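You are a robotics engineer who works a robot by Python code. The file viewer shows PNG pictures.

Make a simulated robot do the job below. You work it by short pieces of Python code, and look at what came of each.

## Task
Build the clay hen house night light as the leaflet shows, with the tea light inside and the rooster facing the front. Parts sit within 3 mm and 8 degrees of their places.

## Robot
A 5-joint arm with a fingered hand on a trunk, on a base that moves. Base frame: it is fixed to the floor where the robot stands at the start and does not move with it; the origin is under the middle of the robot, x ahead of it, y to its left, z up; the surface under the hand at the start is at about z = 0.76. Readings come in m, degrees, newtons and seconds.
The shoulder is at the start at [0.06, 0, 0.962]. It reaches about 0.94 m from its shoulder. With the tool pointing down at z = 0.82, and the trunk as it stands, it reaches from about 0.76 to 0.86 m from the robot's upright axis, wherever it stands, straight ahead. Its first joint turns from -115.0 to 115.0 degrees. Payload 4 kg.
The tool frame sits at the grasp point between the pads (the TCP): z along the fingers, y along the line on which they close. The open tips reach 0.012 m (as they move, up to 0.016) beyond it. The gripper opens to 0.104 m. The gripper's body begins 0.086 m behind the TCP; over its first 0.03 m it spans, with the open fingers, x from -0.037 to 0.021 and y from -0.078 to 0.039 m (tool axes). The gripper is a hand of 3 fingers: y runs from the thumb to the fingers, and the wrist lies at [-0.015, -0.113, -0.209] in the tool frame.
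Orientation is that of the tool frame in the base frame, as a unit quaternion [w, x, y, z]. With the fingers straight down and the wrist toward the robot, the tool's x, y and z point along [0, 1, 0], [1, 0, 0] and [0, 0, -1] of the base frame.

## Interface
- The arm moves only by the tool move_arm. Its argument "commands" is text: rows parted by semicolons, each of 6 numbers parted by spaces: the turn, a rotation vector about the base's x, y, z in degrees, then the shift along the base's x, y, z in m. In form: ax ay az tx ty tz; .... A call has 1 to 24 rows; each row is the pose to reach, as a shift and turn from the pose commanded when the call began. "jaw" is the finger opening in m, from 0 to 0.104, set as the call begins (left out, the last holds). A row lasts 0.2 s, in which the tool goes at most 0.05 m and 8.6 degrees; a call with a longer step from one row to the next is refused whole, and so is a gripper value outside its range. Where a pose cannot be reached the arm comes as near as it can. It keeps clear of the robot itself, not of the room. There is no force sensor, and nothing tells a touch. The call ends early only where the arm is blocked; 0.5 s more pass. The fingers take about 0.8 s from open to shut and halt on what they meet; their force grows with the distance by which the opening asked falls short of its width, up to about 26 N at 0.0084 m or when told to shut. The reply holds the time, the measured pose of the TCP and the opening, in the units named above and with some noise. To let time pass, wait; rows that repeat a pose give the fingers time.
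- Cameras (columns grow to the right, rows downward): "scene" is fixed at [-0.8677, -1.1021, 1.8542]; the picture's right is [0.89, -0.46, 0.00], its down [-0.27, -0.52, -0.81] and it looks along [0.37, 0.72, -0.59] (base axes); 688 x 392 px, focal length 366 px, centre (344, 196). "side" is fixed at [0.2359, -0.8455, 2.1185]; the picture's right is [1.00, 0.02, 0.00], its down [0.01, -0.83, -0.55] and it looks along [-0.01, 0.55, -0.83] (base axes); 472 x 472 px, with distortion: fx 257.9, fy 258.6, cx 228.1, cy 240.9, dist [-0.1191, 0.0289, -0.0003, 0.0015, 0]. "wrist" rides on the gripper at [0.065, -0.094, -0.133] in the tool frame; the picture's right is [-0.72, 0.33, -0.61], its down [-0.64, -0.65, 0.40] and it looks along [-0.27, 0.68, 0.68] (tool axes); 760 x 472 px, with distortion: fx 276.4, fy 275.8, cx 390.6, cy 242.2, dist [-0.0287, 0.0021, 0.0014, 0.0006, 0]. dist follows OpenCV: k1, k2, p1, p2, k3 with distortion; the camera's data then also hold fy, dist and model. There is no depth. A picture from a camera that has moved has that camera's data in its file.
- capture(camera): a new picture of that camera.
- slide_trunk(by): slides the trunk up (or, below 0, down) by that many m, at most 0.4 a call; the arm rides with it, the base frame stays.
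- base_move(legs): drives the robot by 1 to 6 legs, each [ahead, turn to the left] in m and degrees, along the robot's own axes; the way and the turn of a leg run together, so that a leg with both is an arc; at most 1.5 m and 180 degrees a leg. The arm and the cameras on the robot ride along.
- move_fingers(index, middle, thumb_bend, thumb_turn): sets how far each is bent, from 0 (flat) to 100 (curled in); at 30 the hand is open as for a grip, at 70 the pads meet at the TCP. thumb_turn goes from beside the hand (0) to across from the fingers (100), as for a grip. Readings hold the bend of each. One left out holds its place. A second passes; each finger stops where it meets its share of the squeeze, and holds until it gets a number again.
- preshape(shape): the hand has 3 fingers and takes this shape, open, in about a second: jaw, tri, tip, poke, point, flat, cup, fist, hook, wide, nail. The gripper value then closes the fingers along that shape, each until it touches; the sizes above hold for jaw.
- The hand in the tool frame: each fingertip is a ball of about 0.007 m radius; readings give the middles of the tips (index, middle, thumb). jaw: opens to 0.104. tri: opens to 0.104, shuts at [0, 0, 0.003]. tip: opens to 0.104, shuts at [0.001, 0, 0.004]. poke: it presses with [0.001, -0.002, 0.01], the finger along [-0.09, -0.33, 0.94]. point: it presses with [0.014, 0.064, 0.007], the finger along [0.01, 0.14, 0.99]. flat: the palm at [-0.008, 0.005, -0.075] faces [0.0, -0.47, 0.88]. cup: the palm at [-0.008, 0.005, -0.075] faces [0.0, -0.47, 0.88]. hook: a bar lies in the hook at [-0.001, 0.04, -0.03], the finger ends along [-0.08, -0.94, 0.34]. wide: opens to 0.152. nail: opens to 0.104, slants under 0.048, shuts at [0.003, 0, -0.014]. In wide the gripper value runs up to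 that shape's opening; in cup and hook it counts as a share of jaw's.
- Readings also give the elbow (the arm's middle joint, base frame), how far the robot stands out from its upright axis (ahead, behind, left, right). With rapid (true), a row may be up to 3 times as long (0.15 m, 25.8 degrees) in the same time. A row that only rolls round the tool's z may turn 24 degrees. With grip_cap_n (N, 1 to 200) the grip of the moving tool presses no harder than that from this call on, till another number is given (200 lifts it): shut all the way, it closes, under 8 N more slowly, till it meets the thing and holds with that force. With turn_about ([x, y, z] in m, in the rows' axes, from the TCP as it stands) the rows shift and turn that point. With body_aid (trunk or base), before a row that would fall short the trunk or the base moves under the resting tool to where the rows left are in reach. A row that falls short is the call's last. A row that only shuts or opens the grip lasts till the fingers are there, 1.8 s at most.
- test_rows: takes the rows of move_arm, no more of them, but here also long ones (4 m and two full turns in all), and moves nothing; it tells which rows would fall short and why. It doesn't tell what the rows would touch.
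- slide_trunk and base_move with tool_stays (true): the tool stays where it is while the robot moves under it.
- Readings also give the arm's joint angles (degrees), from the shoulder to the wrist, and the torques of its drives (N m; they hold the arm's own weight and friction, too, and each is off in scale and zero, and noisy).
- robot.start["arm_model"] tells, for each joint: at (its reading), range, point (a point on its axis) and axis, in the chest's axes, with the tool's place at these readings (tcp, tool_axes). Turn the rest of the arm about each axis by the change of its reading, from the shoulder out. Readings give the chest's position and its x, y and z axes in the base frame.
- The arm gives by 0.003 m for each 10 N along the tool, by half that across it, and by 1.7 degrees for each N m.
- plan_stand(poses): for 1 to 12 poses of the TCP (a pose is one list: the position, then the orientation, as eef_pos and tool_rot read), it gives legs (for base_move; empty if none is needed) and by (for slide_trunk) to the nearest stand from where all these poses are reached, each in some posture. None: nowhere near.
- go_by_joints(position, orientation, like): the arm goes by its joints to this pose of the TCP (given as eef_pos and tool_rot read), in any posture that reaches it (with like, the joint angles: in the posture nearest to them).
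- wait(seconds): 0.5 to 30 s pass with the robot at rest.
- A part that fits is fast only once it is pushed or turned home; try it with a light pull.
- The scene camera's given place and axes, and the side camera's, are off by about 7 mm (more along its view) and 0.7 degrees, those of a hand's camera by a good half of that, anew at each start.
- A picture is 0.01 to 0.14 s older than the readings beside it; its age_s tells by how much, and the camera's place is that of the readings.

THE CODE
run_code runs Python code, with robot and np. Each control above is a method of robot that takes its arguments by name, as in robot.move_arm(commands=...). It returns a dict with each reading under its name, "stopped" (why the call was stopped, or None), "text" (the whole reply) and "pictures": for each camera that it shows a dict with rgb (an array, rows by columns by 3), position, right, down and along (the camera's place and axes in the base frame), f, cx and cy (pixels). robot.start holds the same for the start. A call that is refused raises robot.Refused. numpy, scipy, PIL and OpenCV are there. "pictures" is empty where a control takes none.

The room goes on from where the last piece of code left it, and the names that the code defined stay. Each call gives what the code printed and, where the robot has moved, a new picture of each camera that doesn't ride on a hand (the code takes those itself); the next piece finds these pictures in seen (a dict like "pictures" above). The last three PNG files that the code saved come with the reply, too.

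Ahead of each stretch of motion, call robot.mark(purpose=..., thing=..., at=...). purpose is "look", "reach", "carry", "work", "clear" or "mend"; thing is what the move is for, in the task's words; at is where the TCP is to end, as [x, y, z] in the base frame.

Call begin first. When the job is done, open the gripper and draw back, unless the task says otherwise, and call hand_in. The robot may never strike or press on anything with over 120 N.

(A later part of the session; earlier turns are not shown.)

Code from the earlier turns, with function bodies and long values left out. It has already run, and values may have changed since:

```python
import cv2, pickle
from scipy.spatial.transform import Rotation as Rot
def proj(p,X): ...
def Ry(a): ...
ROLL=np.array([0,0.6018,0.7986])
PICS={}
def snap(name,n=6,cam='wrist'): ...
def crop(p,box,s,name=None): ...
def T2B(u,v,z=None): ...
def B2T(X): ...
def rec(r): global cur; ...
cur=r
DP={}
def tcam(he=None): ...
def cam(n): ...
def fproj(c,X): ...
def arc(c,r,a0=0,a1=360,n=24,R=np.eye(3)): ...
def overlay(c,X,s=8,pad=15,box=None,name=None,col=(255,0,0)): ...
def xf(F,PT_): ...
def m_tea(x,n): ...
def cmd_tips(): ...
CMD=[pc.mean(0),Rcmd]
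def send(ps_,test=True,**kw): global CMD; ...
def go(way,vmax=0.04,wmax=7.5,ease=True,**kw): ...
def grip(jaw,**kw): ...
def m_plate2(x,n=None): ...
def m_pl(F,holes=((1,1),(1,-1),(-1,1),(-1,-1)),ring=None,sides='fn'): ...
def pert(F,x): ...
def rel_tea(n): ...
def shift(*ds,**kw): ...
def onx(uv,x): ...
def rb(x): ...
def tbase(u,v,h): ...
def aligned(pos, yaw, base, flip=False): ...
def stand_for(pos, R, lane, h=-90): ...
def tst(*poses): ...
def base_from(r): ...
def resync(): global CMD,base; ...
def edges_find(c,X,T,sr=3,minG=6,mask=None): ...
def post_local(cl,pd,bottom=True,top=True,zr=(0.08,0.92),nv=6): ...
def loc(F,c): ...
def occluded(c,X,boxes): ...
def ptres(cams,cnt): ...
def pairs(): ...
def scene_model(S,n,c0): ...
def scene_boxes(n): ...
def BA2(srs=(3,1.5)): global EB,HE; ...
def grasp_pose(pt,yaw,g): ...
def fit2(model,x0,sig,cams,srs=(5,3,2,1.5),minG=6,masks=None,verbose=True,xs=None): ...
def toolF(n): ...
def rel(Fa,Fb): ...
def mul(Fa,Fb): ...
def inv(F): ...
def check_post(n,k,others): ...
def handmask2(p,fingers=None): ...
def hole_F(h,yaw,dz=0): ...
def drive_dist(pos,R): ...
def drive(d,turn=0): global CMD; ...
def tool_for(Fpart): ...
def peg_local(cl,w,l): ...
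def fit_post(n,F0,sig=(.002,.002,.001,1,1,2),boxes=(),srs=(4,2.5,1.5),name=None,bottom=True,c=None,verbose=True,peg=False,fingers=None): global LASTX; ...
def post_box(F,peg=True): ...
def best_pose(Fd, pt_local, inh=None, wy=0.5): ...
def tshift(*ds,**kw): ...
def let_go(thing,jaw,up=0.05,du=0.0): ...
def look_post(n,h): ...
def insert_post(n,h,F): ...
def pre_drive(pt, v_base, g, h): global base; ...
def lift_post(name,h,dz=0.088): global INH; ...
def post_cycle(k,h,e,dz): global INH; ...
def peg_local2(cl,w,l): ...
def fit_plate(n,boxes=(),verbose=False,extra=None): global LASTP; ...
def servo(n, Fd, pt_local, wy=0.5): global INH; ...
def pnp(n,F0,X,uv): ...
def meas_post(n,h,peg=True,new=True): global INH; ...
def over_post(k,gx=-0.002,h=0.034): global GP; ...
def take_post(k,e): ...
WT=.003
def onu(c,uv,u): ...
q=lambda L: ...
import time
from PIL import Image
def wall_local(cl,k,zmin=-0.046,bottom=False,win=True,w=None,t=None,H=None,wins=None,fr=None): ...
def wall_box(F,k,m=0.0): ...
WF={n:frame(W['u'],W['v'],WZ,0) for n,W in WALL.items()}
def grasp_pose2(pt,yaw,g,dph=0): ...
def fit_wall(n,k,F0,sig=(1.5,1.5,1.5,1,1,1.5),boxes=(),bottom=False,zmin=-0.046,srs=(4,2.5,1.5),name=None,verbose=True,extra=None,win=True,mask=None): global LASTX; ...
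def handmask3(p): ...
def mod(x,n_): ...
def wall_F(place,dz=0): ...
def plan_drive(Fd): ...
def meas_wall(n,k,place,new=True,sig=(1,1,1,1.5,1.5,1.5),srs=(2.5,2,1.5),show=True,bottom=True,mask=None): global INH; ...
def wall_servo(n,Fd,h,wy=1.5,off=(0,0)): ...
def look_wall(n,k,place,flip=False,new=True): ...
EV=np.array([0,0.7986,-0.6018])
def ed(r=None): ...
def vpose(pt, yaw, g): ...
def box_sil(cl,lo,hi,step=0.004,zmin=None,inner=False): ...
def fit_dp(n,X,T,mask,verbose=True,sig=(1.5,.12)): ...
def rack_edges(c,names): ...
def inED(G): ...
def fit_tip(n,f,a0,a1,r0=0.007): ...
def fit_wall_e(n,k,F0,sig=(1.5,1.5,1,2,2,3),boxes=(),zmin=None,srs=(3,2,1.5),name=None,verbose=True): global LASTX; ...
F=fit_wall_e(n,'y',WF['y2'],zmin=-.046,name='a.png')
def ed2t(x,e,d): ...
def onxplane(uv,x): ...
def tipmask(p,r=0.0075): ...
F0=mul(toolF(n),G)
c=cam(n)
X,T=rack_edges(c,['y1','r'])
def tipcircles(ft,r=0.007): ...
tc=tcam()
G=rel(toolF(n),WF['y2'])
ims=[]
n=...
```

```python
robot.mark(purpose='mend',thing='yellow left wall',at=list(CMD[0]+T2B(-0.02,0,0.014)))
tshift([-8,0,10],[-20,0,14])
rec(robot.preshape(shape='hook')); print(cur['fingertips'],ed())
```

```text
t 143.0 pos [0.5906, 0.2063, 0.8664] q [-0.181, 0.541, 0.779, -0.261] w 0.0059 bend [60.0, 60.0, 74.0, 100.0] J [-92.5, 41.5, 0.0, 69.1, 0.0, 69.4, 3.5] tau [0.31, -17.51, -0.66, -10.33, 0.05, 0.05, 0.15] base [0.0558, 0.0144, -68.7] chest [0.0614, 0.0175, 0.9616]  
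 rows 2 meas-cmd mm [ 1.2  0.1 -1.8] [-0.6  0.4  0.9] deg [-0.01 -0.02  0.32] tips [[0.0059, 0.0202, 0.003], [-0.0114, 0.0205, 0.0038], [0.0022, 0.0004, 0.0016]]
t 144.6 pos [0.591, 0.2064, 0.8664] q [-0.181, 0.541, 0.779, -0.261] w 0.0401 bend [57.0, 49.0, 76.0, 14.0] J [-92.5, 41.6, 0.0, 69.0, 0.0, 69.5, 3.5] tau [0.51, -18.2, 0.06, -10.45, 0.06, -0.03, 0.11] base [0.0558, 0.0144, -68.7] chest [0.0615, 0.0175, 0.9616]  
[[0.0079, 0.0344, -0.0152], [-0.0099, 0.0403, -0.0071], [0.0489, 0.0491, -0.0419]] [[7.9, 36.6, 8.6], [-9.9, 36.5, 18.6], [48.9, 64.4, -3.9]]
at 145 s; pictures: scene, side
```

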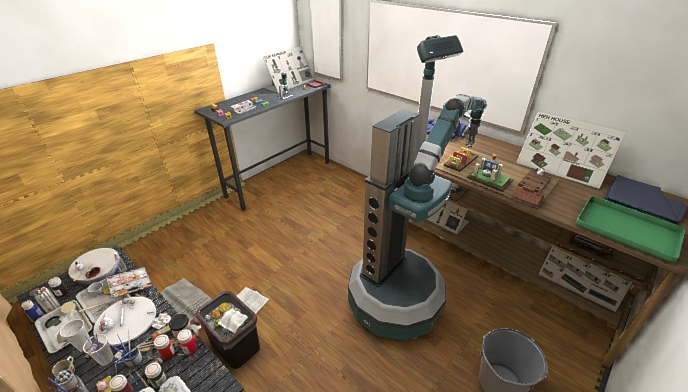

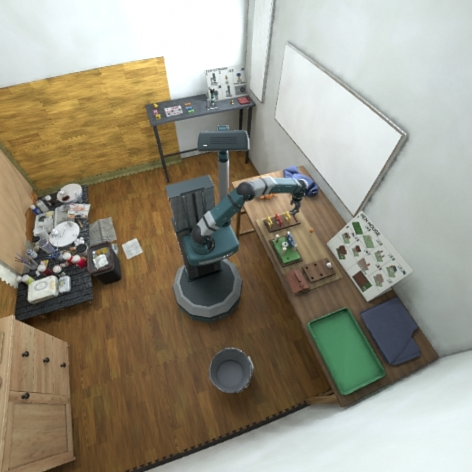

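```python
grip(0.092); print(ed())
rec(robot.move_fingers(thumb_bend=81,thumb_turn=100)); print(cur['fingertips'],ed()); time.sleep(0.3)
n='F6w'; snap(n,3); c=cam(n); X,T=rack_edges(c,['y1','r']); fit_dp(n,X,T,tipmask(PICS[n]))
tc=tcam(); tc['rgb']=PICS[n]['rgb']; G=rel(toolF(n),WF['y2'])
overlay(tc,np.vstack([tipcircles(cur['fingertips']),xf(G,box_sil(loc(G,tc),(-WT,-.03,-.05),(WT,.03,0),step=.003))[0]]),box=(325,175,495,340),name='a.png',s=7);
```

```text
t 145.4 pos [0.591, 0.2064, 0.8664] q [-0.181, 0.541, 0.779, -0.261] w 0.0351 bend [70.0, 61.0, 34.0, 14.0] J [-92.5, 41.6, 0.0, 69.0, 0.0, 69.5, 3.5] tau [0.15, -18.62, -0.62, -10.18, 0.0, -0.03, 0.08] base [0.0558, 0.0144, -68.7] chest [0.0615, 0.0175, 0.9616]  
 rows 1 meas-cmd mm [ 1.5  0.2 -1.8] [-0.2  0.5  0.9] deg [-0.04  0.05  0.3 ] tips [[0.0084, 0.0252, -0.0198], [-0.01, 0.03, -0.013], [0.0485, 0.0483, -0.0405]]
[[8.4, 32.0, -0.6], [-10.0, 31.8, 7.7], [48.5, 62.9, -3.3]]
t 146.7 pos [0.591, 0.2064, 0.8664] q [-0.181, 0.541, 0.779, -0.261] w 0.0435 bend [70.0, 61.0, 88.0, 20.0] J [-92.5, 41.6, 0.0, 69.0, 0.0, 69.5, 3.5] tau [0.47, -18.64, -0.49, -10.16, 0.04, 0.03, 0.1] base [0.0558, 0.0144, -68.7] chest [0.0615, 0.0175, 0.9616]  
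[[0.0084, 0.0252, -0.0198], [-0.01, 0.03, -0.013], [0.0635, 0.0219, -0.0328]] [[8.4, 32.0, -0.6], [-10.0, 31.8, 7.7], [63.5, 37.2, -13.0]]
 fit [ 0.2145 -0.4396  0.3429  0.0916 -0.1841 -0.0356]  sd [0.0897 0.141  0.2779 0.1027 0.0927 0.0511] n 85 med px 0.08
a.png (325, 175, 495, 340) 6
at 147 s; pictures: scene, side, a.png
```

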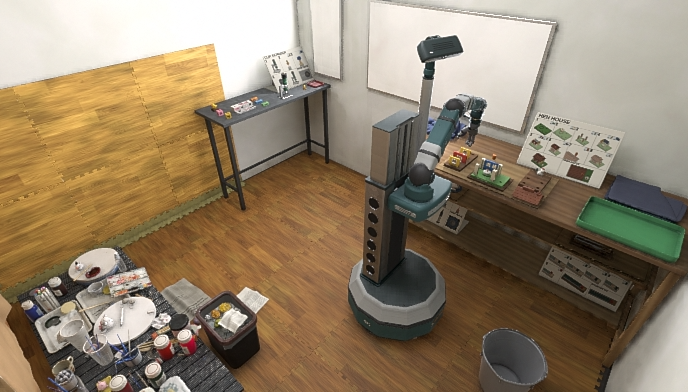

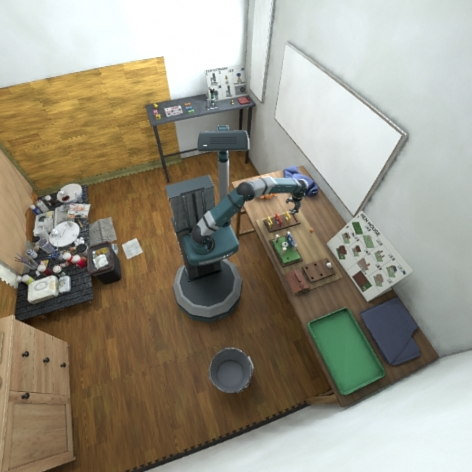

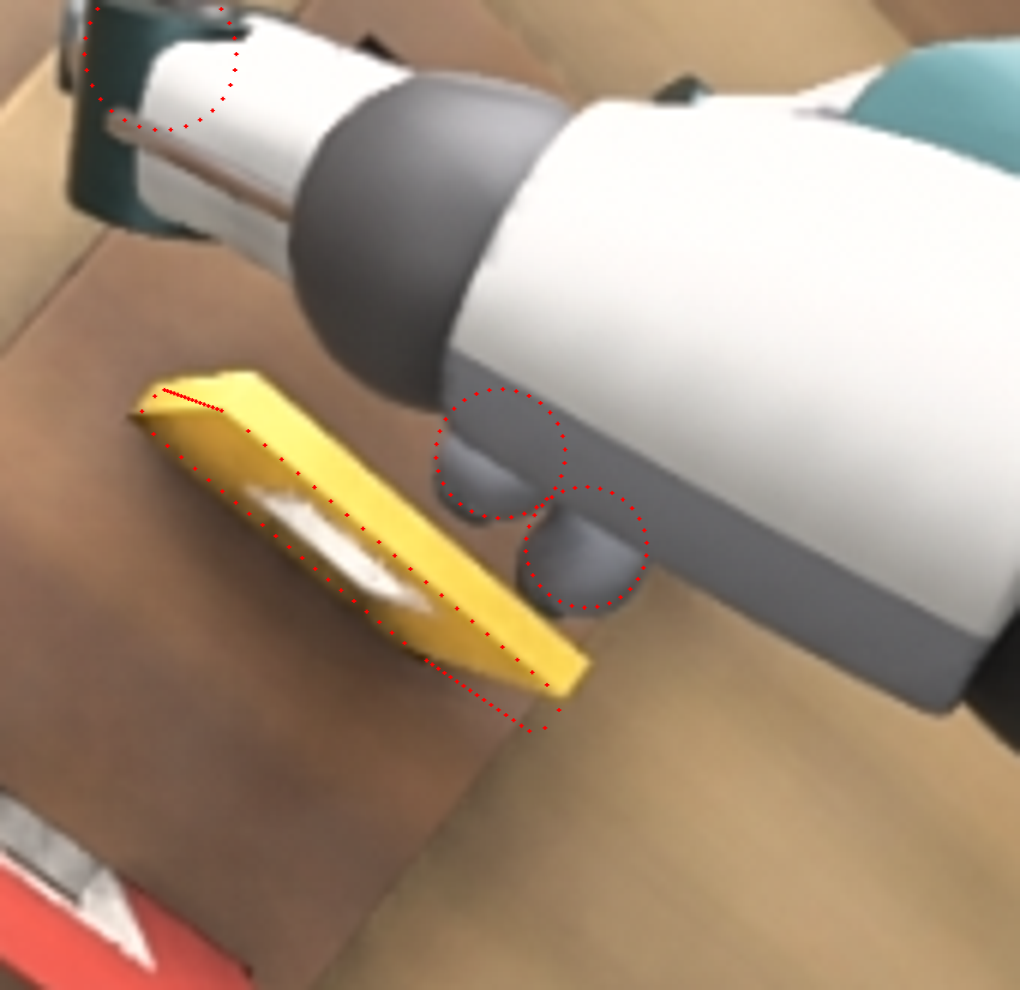

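```python
print(cur['text']); print(cur['stopped'])
snap('F7w',3); Image.fromarray(PICS['F7w']['rgb']).resize((1520,944),Image.LANCZOS).save('b.png')
snap('F7c',6,'scene'); uv=proj(PICS['F7c'],CMD[0])[0].astype(int); crop(PICS['F7c'],(uv[0]-35,uv[1]-45,uv[0]+35,uv[1]+30),12,'c.png');
```

```text
time_s: 146.7
eef_pos: [0.591, 0.2064, 0.8664]
tool_rot: [-0.181, 0.541, 0.779, -0.261]
width: 0.0435
shape: fingers
bend: [70.0, 61.0, 88.0, 20.0]
fingertips: [[0.0084, 0.0252, -0.0198], [-0.01, 0.03, -0.013], [0.0635, 0.0219, -0.0328]]
joint angles: [-92.5, 41.6, 0.0, 69.0, 0.0, 69.5, 3.5]
joint torques: [0.47, -18.64, -0.49, -10.16, 0.04, 0.03, 0.1]
elbow: [0.316, 0.0638, 1.1902]
trunk travel left (down, up): [-0.475, 0.515]
robot x, y, heading: [0.0558, 0.0144, -68.7]
stands out: [0.286, 0.286, 0.649, 0.326]
chest position: [0.0615, 0.0175, 0.9616]
chest axes: [[0.3642, -0.9313, 0.0], [0.9313, 0.3642, -0.0003], [0.0002, 0.0001, 1.0]]
None
at 147 s; pictures: b.png, c.png
```

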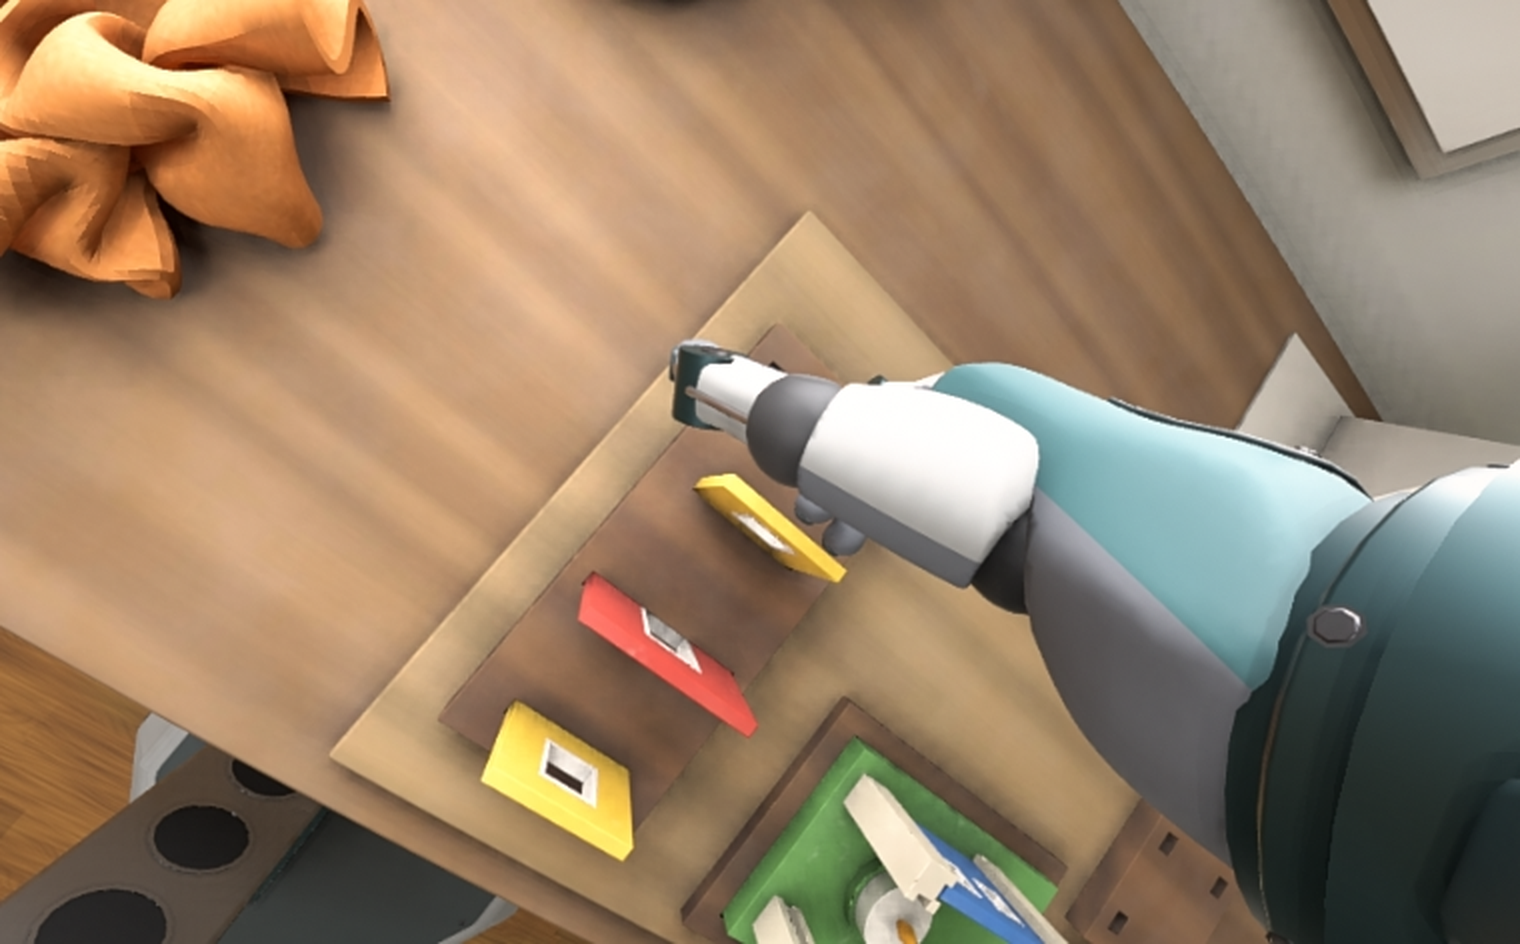

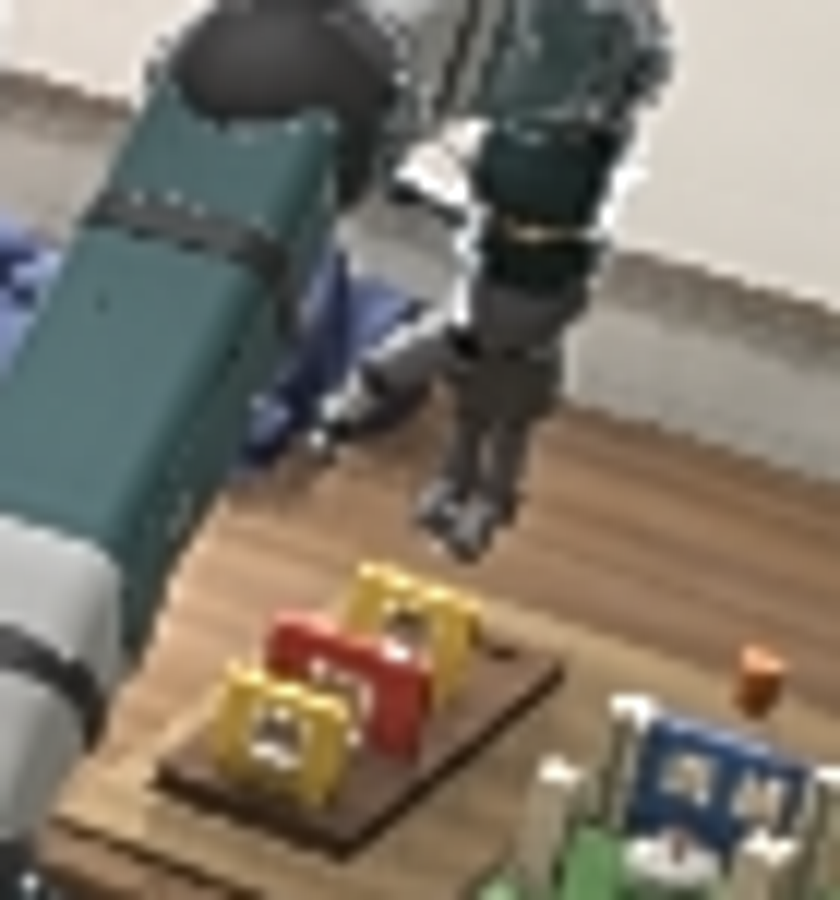

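```python
rec(robot.move_fingers(thumb_bend=78,thumb_turn=100)); print(cur['fingertips'],ed()); time.sleep(0.3)
n='F8w'; snap(n,3); tc=tcam(); tc['rgb']=PICS[n]['rgb']
overlay(tc,tipcircles(cur['fingertips']),box=(325,155,525,340),name='a.png',s=6);
```

```text
t 147.6 pos [0.591, 0.2064, 0.8664] q [-0.181, 0.541, 0.779, -0.261] w 0.0463 bend [70.0, 61.0, 87.0, 18.0] J [-92.5, 41.6, 0.0, 69.0, 0.0, 69.5, 3.5] tau [0.5, -18.26, -0.57, -9.9, 0.0, 0.0, 0.1] base [0.0558, 0.0144, -68.7] chest [0.0615, 0.0175, 0.9616]  
[[0.0084, 0.0252, -0.0198], [-0.01, 0.03, -0.013], [0.0674, 0.0153, -0.0329]] [[8.4, 32.0, -0.6], [-10.0, 31.8, 7.7], [67.4, 32.0, -17.1]]
a.png (325, 155, 525, 340) 6
at 148 s; pictures: scene, side, a.png
```

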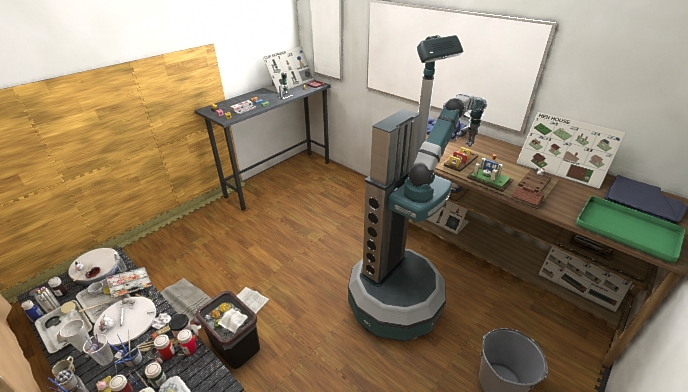

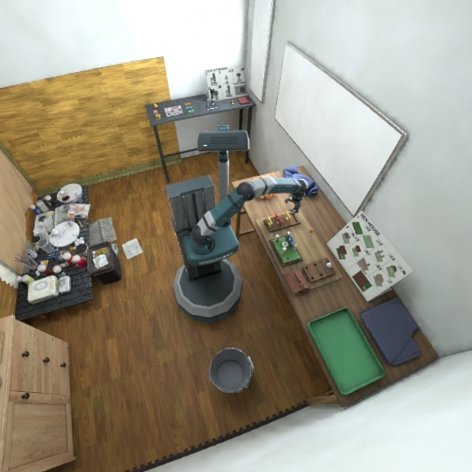

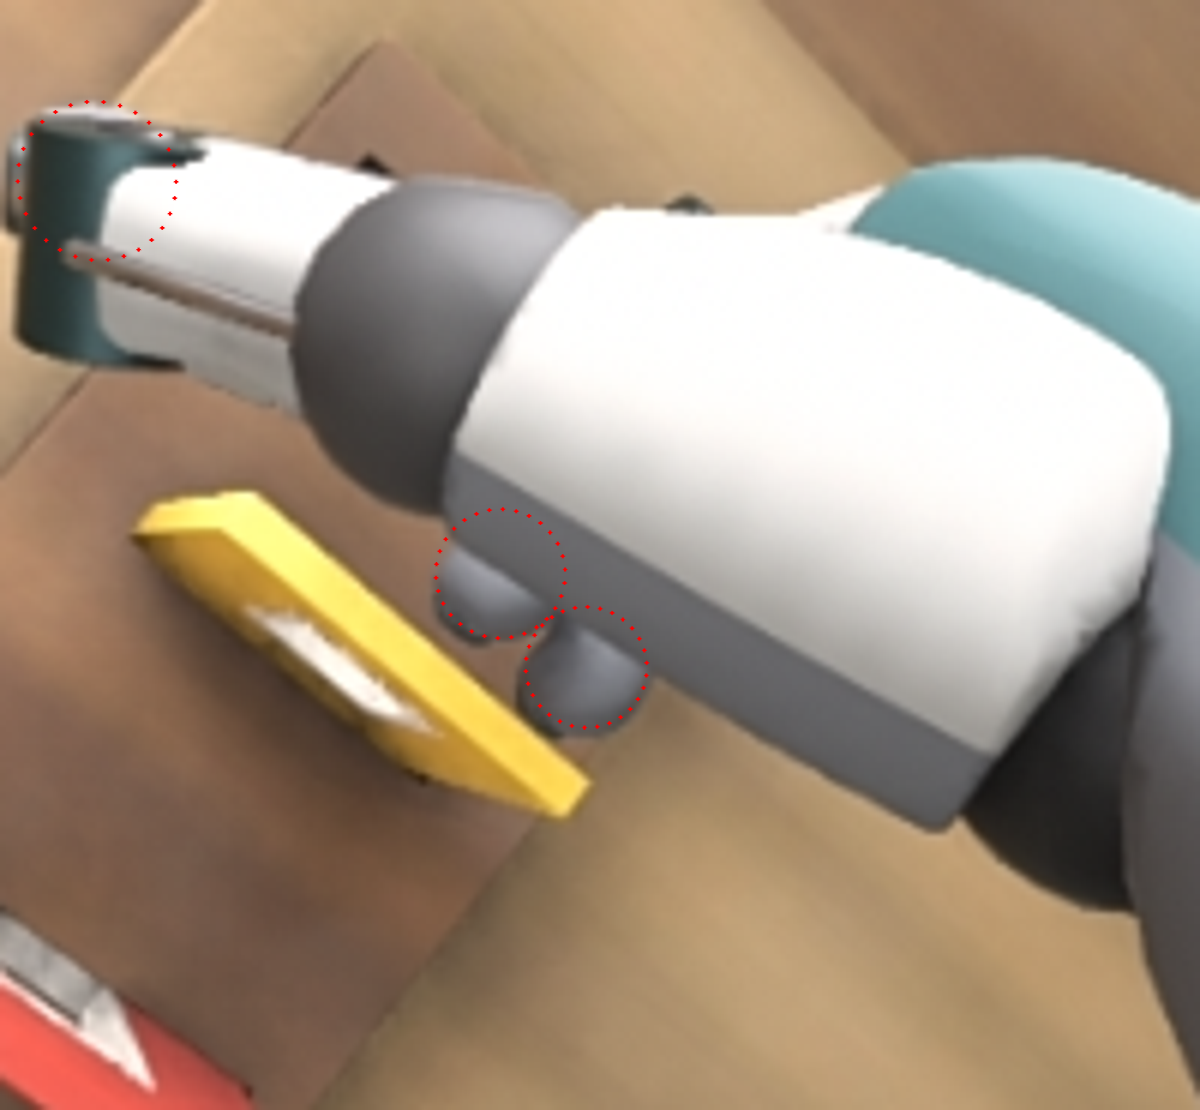

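```python
rec(robot.move_fingers(thumb_turn=99)); print(cur['fingertips'],ed()); print(cur['text'][:400])
```

```text
t 148.7 pos [0.591, 0.2064, 0.8664] q [-0.181, 0.541, 0.779, -0.261] w 0.0463 bend [70.0, 61.0, 86.0, 20.0] J [-92.5, 41.6, 0.0, 69.0, 0.0, 69.5, 3.5] tau [0.71, -18.05, -0.17, -10.41, 0.02, -0.03, 0.12] base [0.0558, 0.0144, -68.7] chest [0.0615, 0.0175, 0.9616]  
[[0.0084, 0.0252, -0.0198], [-0.01, 0.03, -0.013], [0.067, 0.0137, -0.0309]] [[8.4, 32.0, -0.6], [-10.0, 31.8, 7.7], [67.0, 29.5, -16.4]]
time_s: 148.7
eef_pos: [0.591, 0.2064, 0.8664]
tool_rot: [-0.181, 0.541, 0.779, -0.261]
width: 0.0463
shape: fingers
bend: [70.0, 61.0, 86.0, 20.0]
fingertips: [[0.0084, 0.0252, -0.0198], [-0.01, 0.03, -0.013], [0.067, 0.0137, -0.0309]]
joint angles: [-92.5, 41.6, 0.0, 69.0, 0.0, 69.5, 3.5]
joint torques: [0.71, -18.05, -0.17, -10.41, 0.02, -0.03, 0.12]
elbow: [0.316, 0.0638, 1.1902]
trunk travel
at 149 s; pictures: scene, side
```

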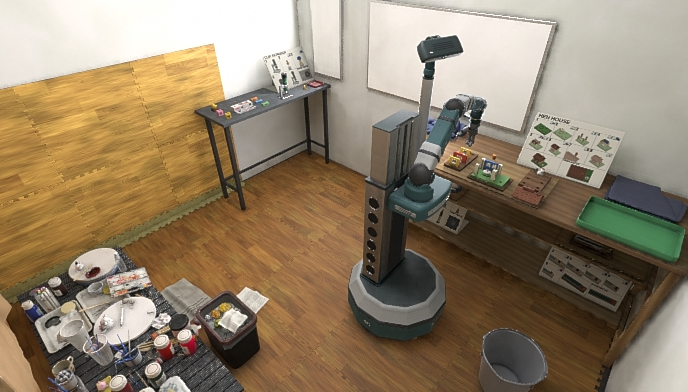

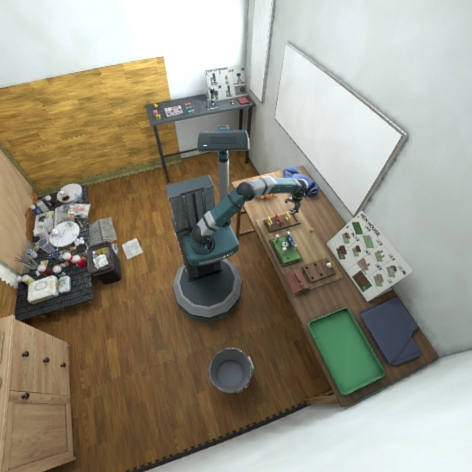

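```python
rec(robot.move_fingers(thumb_bend=55,thumb_turn=100)); print(cur['fingertips'],ed())
```

```text
t 150.0 pos [0.591, 0.2064, 0.8664] q [-0.181, 0.541, 0.779, -0.261] w 0.0706 bend [70.0, 61.0, 38.0, 17.0] J [-92.5, 41.6, 0.0, 69.0, 0.0, 69.5, 3.5] tau [0.12, -18.24, -0.38, -9.94, -0.01, 0.02, 0.14] base [0.0558, 0.0144, -68.7] chest [0.0615, 0.0175, 0.9616]  
[[0.0084, 0.0252, -0.0198], [-0.01, 0.03, -0.013], [0.0815, -0.0163, -0.0329]] [[8.4, 32.0, -0.6], [-10.0, 31.8, 7.7], [81.5, 6.8, -36.1]]
at 150 s; pictures: scene, side
```

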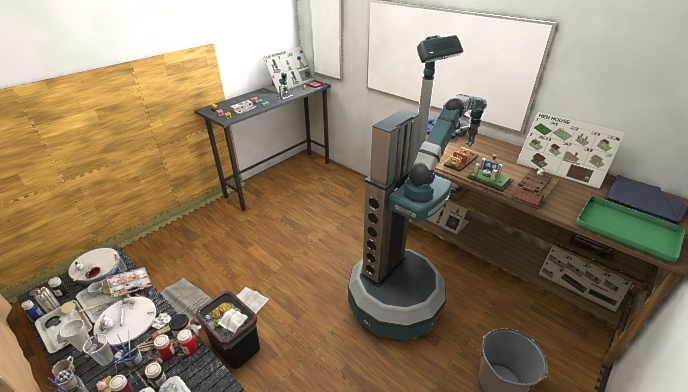

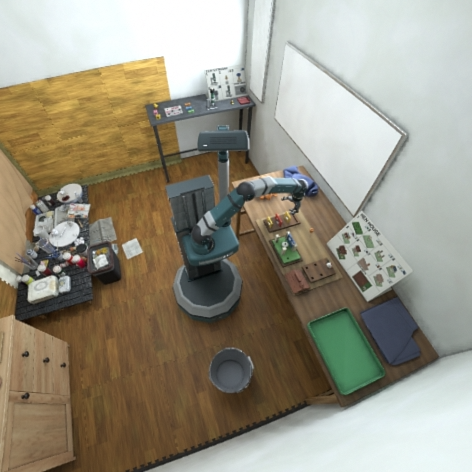

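```python
tshift([5,0,14])
rec(robot.preshape(shape='nail')); print(cur['fingertips'],ed())
grip(0.014); print(ed())
n='F9w'; snap(n,3); tc=tcam(); tc['rgb']=PICS[n]['rgb']
overlay(tc,tipcircles(cur['fingertips']),box=(325,175,505,350),name='a.png',s=6);
```

```text
t 150.7 pos [0.5969, 0.209, 0.8804] q [-0.181, 0.541, 0.779, -0.261] w 0.0706 bend [70.0, 61.0, 43.0, 22.0] J [-92.5, 42.1, 0.0, 65.6, 0.0, 72.3, 3.4] tau [0.93, -17.74, -0.52, -10.15, 0.05, -0.04, 0.09] base [0.0558, 0.0144, -68.7] chest [0.0615, 0.0176, 0.9616]  
 rows 1 meas-cmd mm [3.  1.5 0.6] [1.  1.4 0.9] deg [-0.   -0.04  0.32] tips [[0.0084, 0.0252, -0.0198], [-0.01, 0.03, -0.013], [0.0798, -0.0187, -0.0293]]
t 151.6 pos [0.5969, 0.2089, 0.8801] q [-0.181, 0.541, 0.779, -0.261] w 0.0967 bend [33.0, 91.0, 33.0, 93.0] J [-92.5, 42.1, 0.0, 65.6, 0.0, 72.3, 3.4] tau [0.67, -18.5, -0.44, -9.96, 0.1, 0.19, 0.17] base [0.0558, 0.0144, -68.7] chest [0.0615, 0.0175, 0.9616]  
[[0.001, 0.0547, 0.0027], [-0.0093, -0.0022, -0.0442], [0.0065, -0.0591, 0.0024]] [[1.0, 42.1, 35.1], [-9.3, 24.8, -36.6], [6.5, -48.6, -33.6]]
t 154.2 pos [0.5969, 0.209, 0.88] q [-0.181, 0.541, 0.779, -0.261] w 0.0149 bend [73.0, 93.0, 50.0, 100.0] J [-92.5, 42.2, 0.0, 65.6, 0.0, 72.3, 3.4] tau [0.63, -18.11, 0.0, -10.29, 0.02, 0.03, 0.1] base [0.0558, 0.0144, -68.7] chest [0.0615, 0.0175, 0.9616]  
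 rows 1 meas-cmd mm [3.  1.5 0.3] [1.  1.4 0.5] deg [-0.01 -0.03  0.32] tips [[0.0023, 0.0157, -0.014], [-0.0084, -0.0045, -0.047], [0.0031, -0.0151, -0.0154]]
[[2.3, 21.0, -1.7], [-8.4, 24.7, -40.2], [3.1, -2.8, -21.4]]
a.png (325, 175, 505, 350) 6
at 154 s; pictures: scene, side, a.png
```

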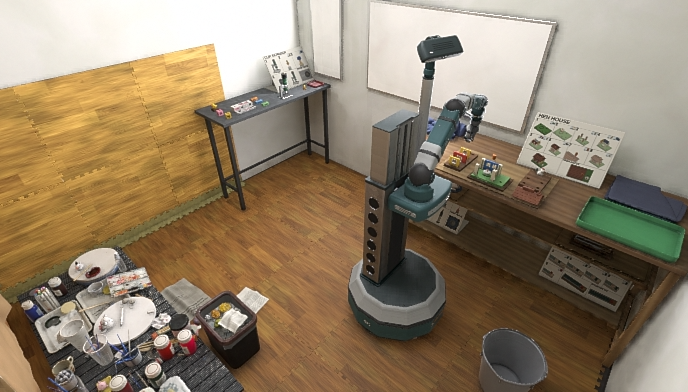

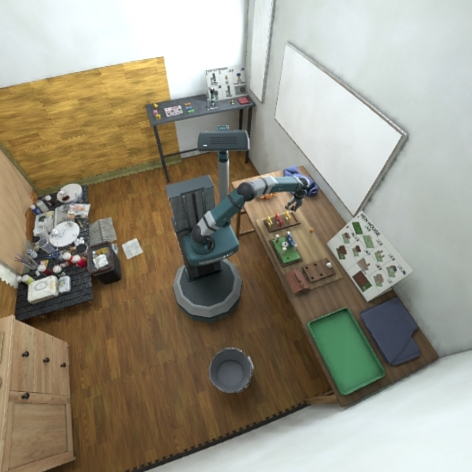

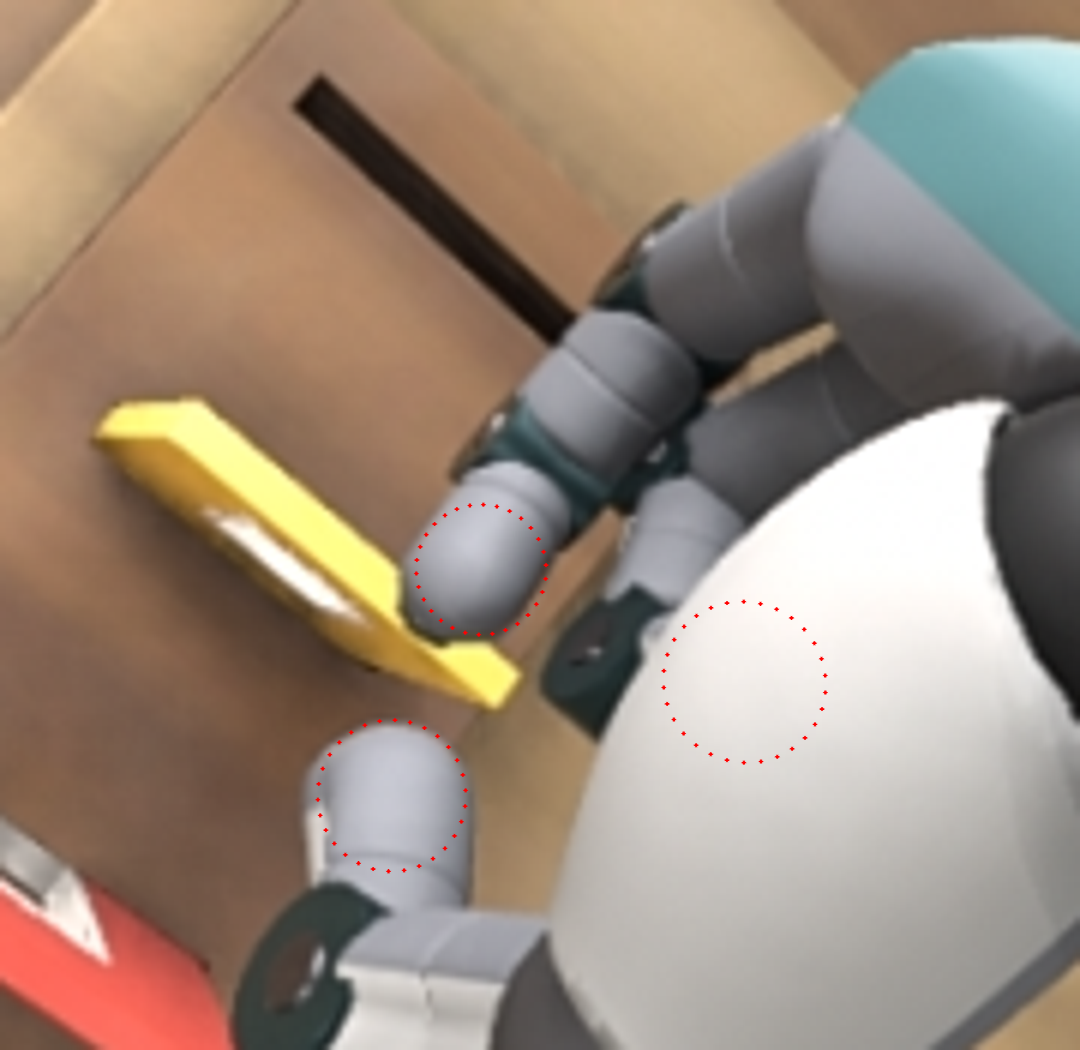

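```python
grip(0.026); print(ed())
rec(robot.move_fingers(thumb_bend=75)); print(cur['fingertips'],ed()); time.sleep(0.3)
n='G0w'; snap(n,3); tc=tcam(); tc['rgb']=PICS[n]['rgb']
overlay(tc,tipcircles(cur['fingertips']),box=(325,175,505,350),name='a.png',s=6);
```

```text
t 154.8 pos [0.5969, 0.209, 0.88] q [-0.181, 0.541, 0.779, -0.261] w 0.0262 bend [71.0, 93.0, 50.0, 100.0] J [-92.5, 42.2, 0.0, 65.6, 0.0, 72.3, 3.4] tau [0.51, -18.21, -0.05, -10.2, 0.01, -0.03, 0.08] base [0.0558, 0.0144, -68.7] chest [0.0615, 0.0175, 0.9616]  
 rows 1 meas-cmd mm [3.  1.5 0.3] [1.  1.4 0.5] deg [-0.01 -0.03  0.32] tips [[0.0028, 0.0204, -0.0136], [-0.0084, -0.0045, -0.047], [0.0011, -0.0213, -0.0149]]
[[2.8, 24.5, 1.4], [-8.4, 24.7, -40.2], [1.1, -8.0, -24.7]]
t 156.1 pos [0.5969, 0.209, 0.88] q [-0.181, 0.541, 0.779, -0.261] w 0.0001 bend [70.0, 93.0, 76.0, 100.0] J [-92.5, 42.2, 0.0, 65.6, 0.0, 72.3, 3.4] tau [0.8, -18.26, -0.77, -10.39, -0.03, -0.03, 0.09] base [0.0558, 0.0144, -68.7] chest [0.0615, 0.0175, 0.9616]  
[[0.0024, 0.0205, -0.0131], [-0.0084, -0.0045, -0.047], [0.0005, 0.0092, -0.0078]] [[2.4, 24.3, 1.9], [-8.4, 24.7, -40.2], [0.5, 12.0, -0.7]]
a.png (325, 175, 505, 350) 6
at 156 s; pictures: scene, side, a.png
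```

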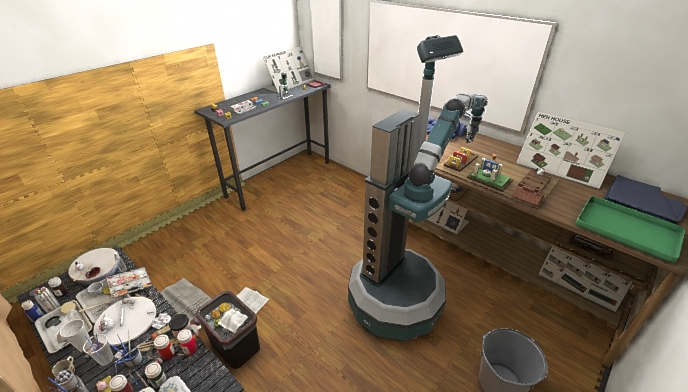

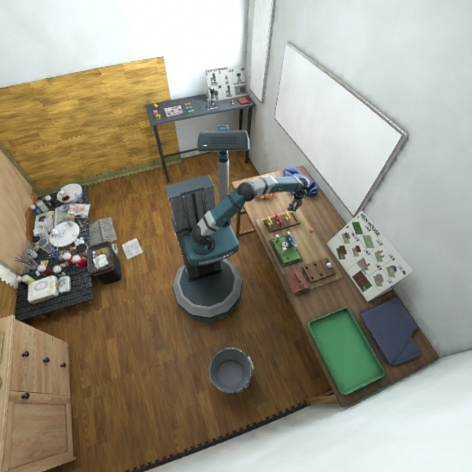

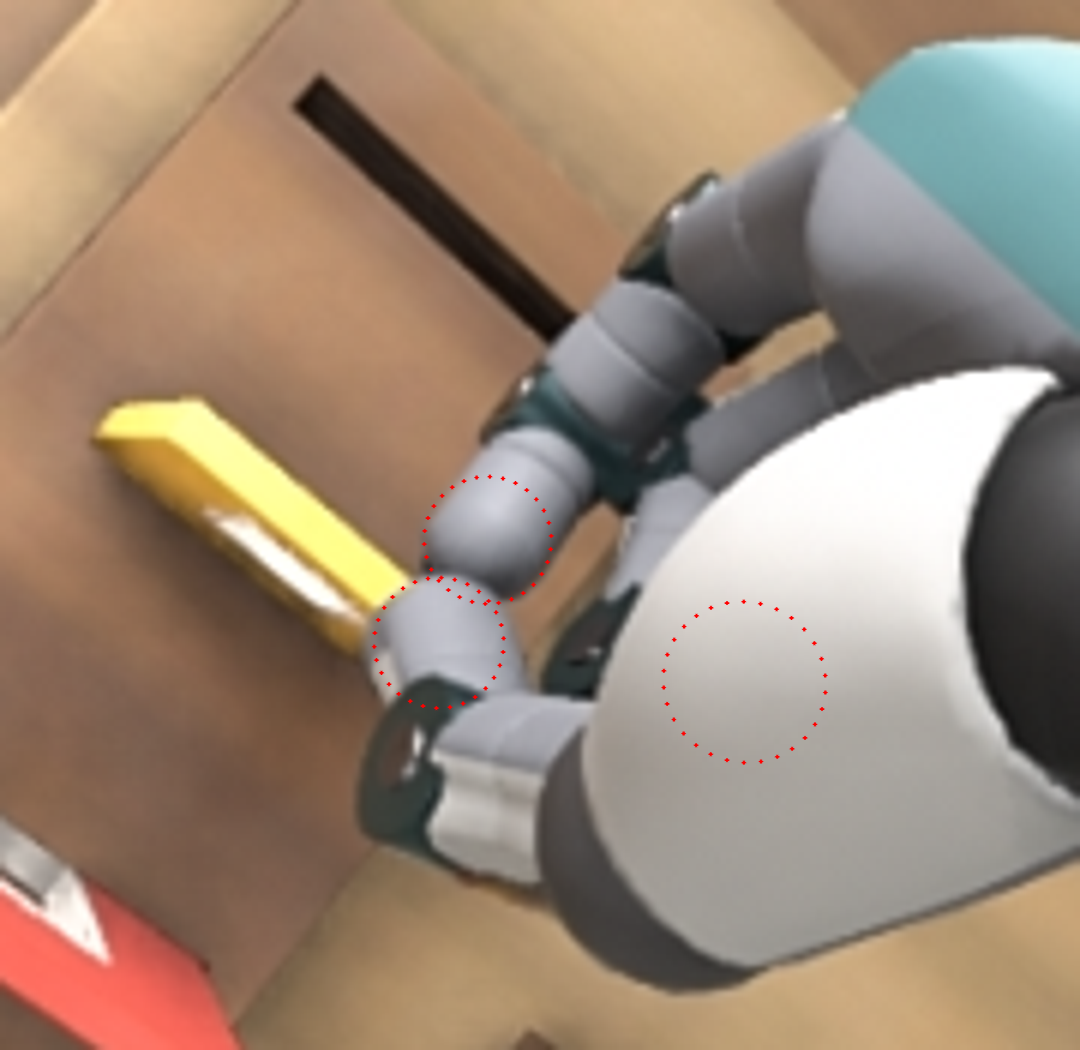

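```python
rec(robot.move_fingers(thumb_bend=68,index=71.7)); print(cur['fingertips'],ed()); time.sleep(0.3)
n='G1w'; snap(n,3); tc=tcam(); tc['rgb']=PICS[n]['rgb']
overlay(tc,tipcircles(cur['fingertips']),box=(325,175,505,350),name='a.png',s=6);
```

```text
t 157.4 pos [0.5969, 0.209, 0.88] q [-0.181, 0.541, 0.779, -0.261] w 0.0013 bend [77.0, 93.0, 68.0, 100.0] J [-92.5, 42.2, 0.0, 65.6, 0.0, 72.3, 3.4] tau [0.33, -18.14, -0.59, -10.23, 0.03, -0.03, 0.04] base [0.0558, 0.0144, -68.7] chest [0.0615, 0.0175, 0.9616]  
[[0.0058, -0.0037, -0.0075], [-0.0084, -0.0045, -0.047], [-0.0047, -0.0092, 0.0026]] [[5.8, 1.6, -8.2], [-8.4, 24.7, -40.2], [-4.7, -8.9, -3.5]]
a.png (325, 175, 505, 350) 6
at 157 s; pictures: scene, side, a.png
```

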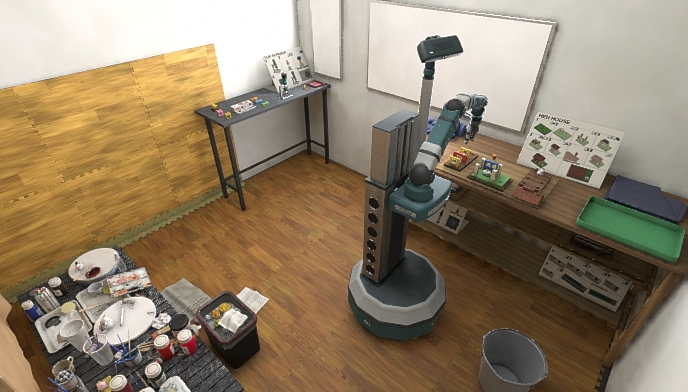

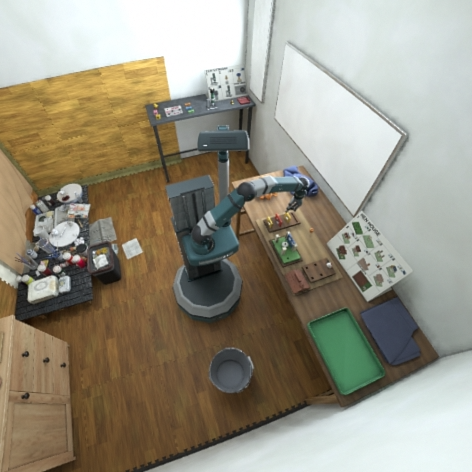

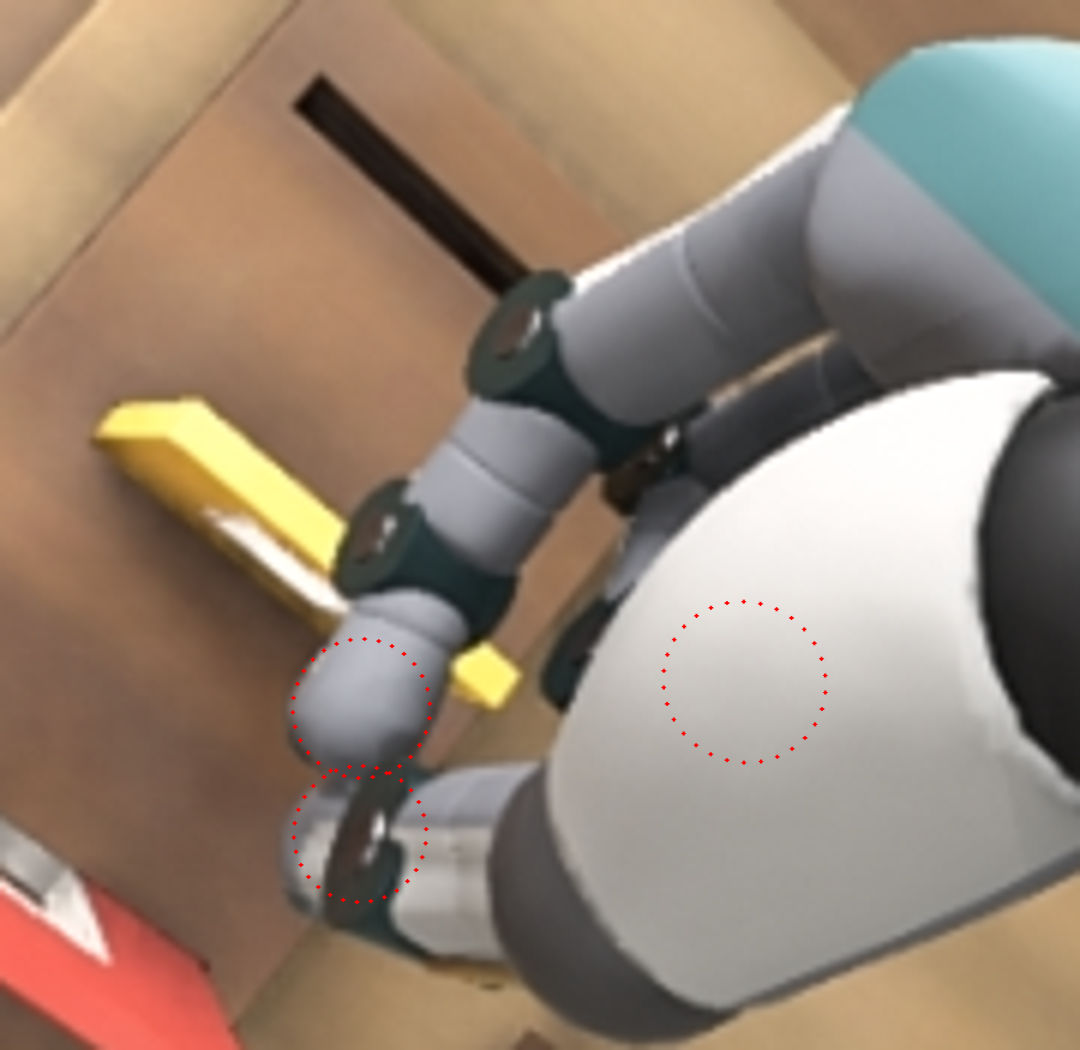

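```python
grip(0.028); print(cur['shape'],ed())
rec(robot.move_fingers(thumb_bend=70)); print(cur['fingertips'],ed()); time.sleep(0.3)
n='G2w'; snap(n,3); c=cam(n); X,T=rack_edges(c,['y1','r']); fit_dp(n,X,T,tipmask(PICS[n])); tc=tcam(); tc['rgb']=PICS[n]['rgb']
overlay(tc,tipcircles(cur['fingertips']),box=(325,175,505,350),name='a.png',s=6);
F0=(WF['y2'][0]+T2B(0.0065,0,-0.0003),WF['y2'][1]@Ry(7))
Fy=fit_wall('F7w','y',F0,sig=(1.5,1,.3,.3,2,1.5),zmin=-.045,srs=(3,2,1.5),name='b.png',mask=np.zeros((472,760),np.uint8),win=False) if DP.setdefault('F7w',DP['F6w']) is not None else None
print(B2T(Fy[0]),Rot.from_matrix(WF['y2'][1].T@Fy[1]).as_rotvec(degrees=True)); print(inED(rel(toolF(n),Fy)))
```

```text
t 158.1 pos [0.5969, 0.209, 0.88] q [-0.181, 0.541, 0.779, -0.261] w 0.0256 bend [71.0, 93.0, 50.0, 100.0] J [-92.5, 42.2, 0.0, 65.6, 0.0, 72.3, 3.4] tau [0.73, -18.35, -0.5, -9.97, 0.02, 0.04, 0.09] base [0.0558, 0.0144, -68.7] chest [0.0615, 0.0175, 0.9616]  
 rows 1 meas-cmd mm [3.  1.5 0.3] [1.  1.4 0.5] deg [-0.01 -0.03  0.32] tips [[0.0016, 0.0202, -0.0131], [-0.0084, -0.0045, -0.047], [0.0008, -0.0211, -0.0142]]
nail [[1.6, 24.0, 1.7], [-8.4, 24.7, -40.2], [0.8, -8.3, -24.0]]
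t 159.4 pos [0.5969, 0.209, 0.88] q [-0.181, 0.541, 0.779, -0.261] w 0.0066 bend [71.0, 93.0, 72.0, 100.0] J [-92.5, 42.2, 0.0, 65.6, 0.0, 72.3, 3.4] tau [0.93, -18.35, -0.58, -9.84, -0.01, 0.0, 0.13] base [0.0558, 0.0144, -68.7] chest [0.0615, 0.0175, 0.9616]  
[[0.0014, 0.0216, -0.0135], [-0.0084, -0.0045, -0.047], [-0.002, 0.0019, -0.0047]] [[1.4, 25.4, 2.2], [-8.4, 24.7, -40.2], [-2.0, 4.3, -2.6]]
 fit [-0.2101 -1.3669 -0.9893  0.07   -0.194   0.0003]  sd [0.1122 0.1692 0.2876 0.1046 0.0939 0.0558] n 85 med px 0.08
a.png (325, 175, 505, 350) 6
 fit [-0.5967  0.4891  0.0552  0.0116 -0.5055 -0.0947]  sd [0.0936 0.1584 0.2869 0.2644 0.4692 0.1381] n 59 med px 0.12
b.png (308, 196, 460, 330) 8
[ 0.6491 -0.0105  0.8325] [-0.156   6.521  -0.1044]
(array([-1.1661, 15.2042, 46.4034]), array([[-0.0111,  0.9999,  0.0012],
       [ 0.993 ,  0.0109,  0.1177],
       [ 0.1177,  0.0025, -0.993 ]]))
at 159 s; pictures: scene, side, a.png, b.png
```

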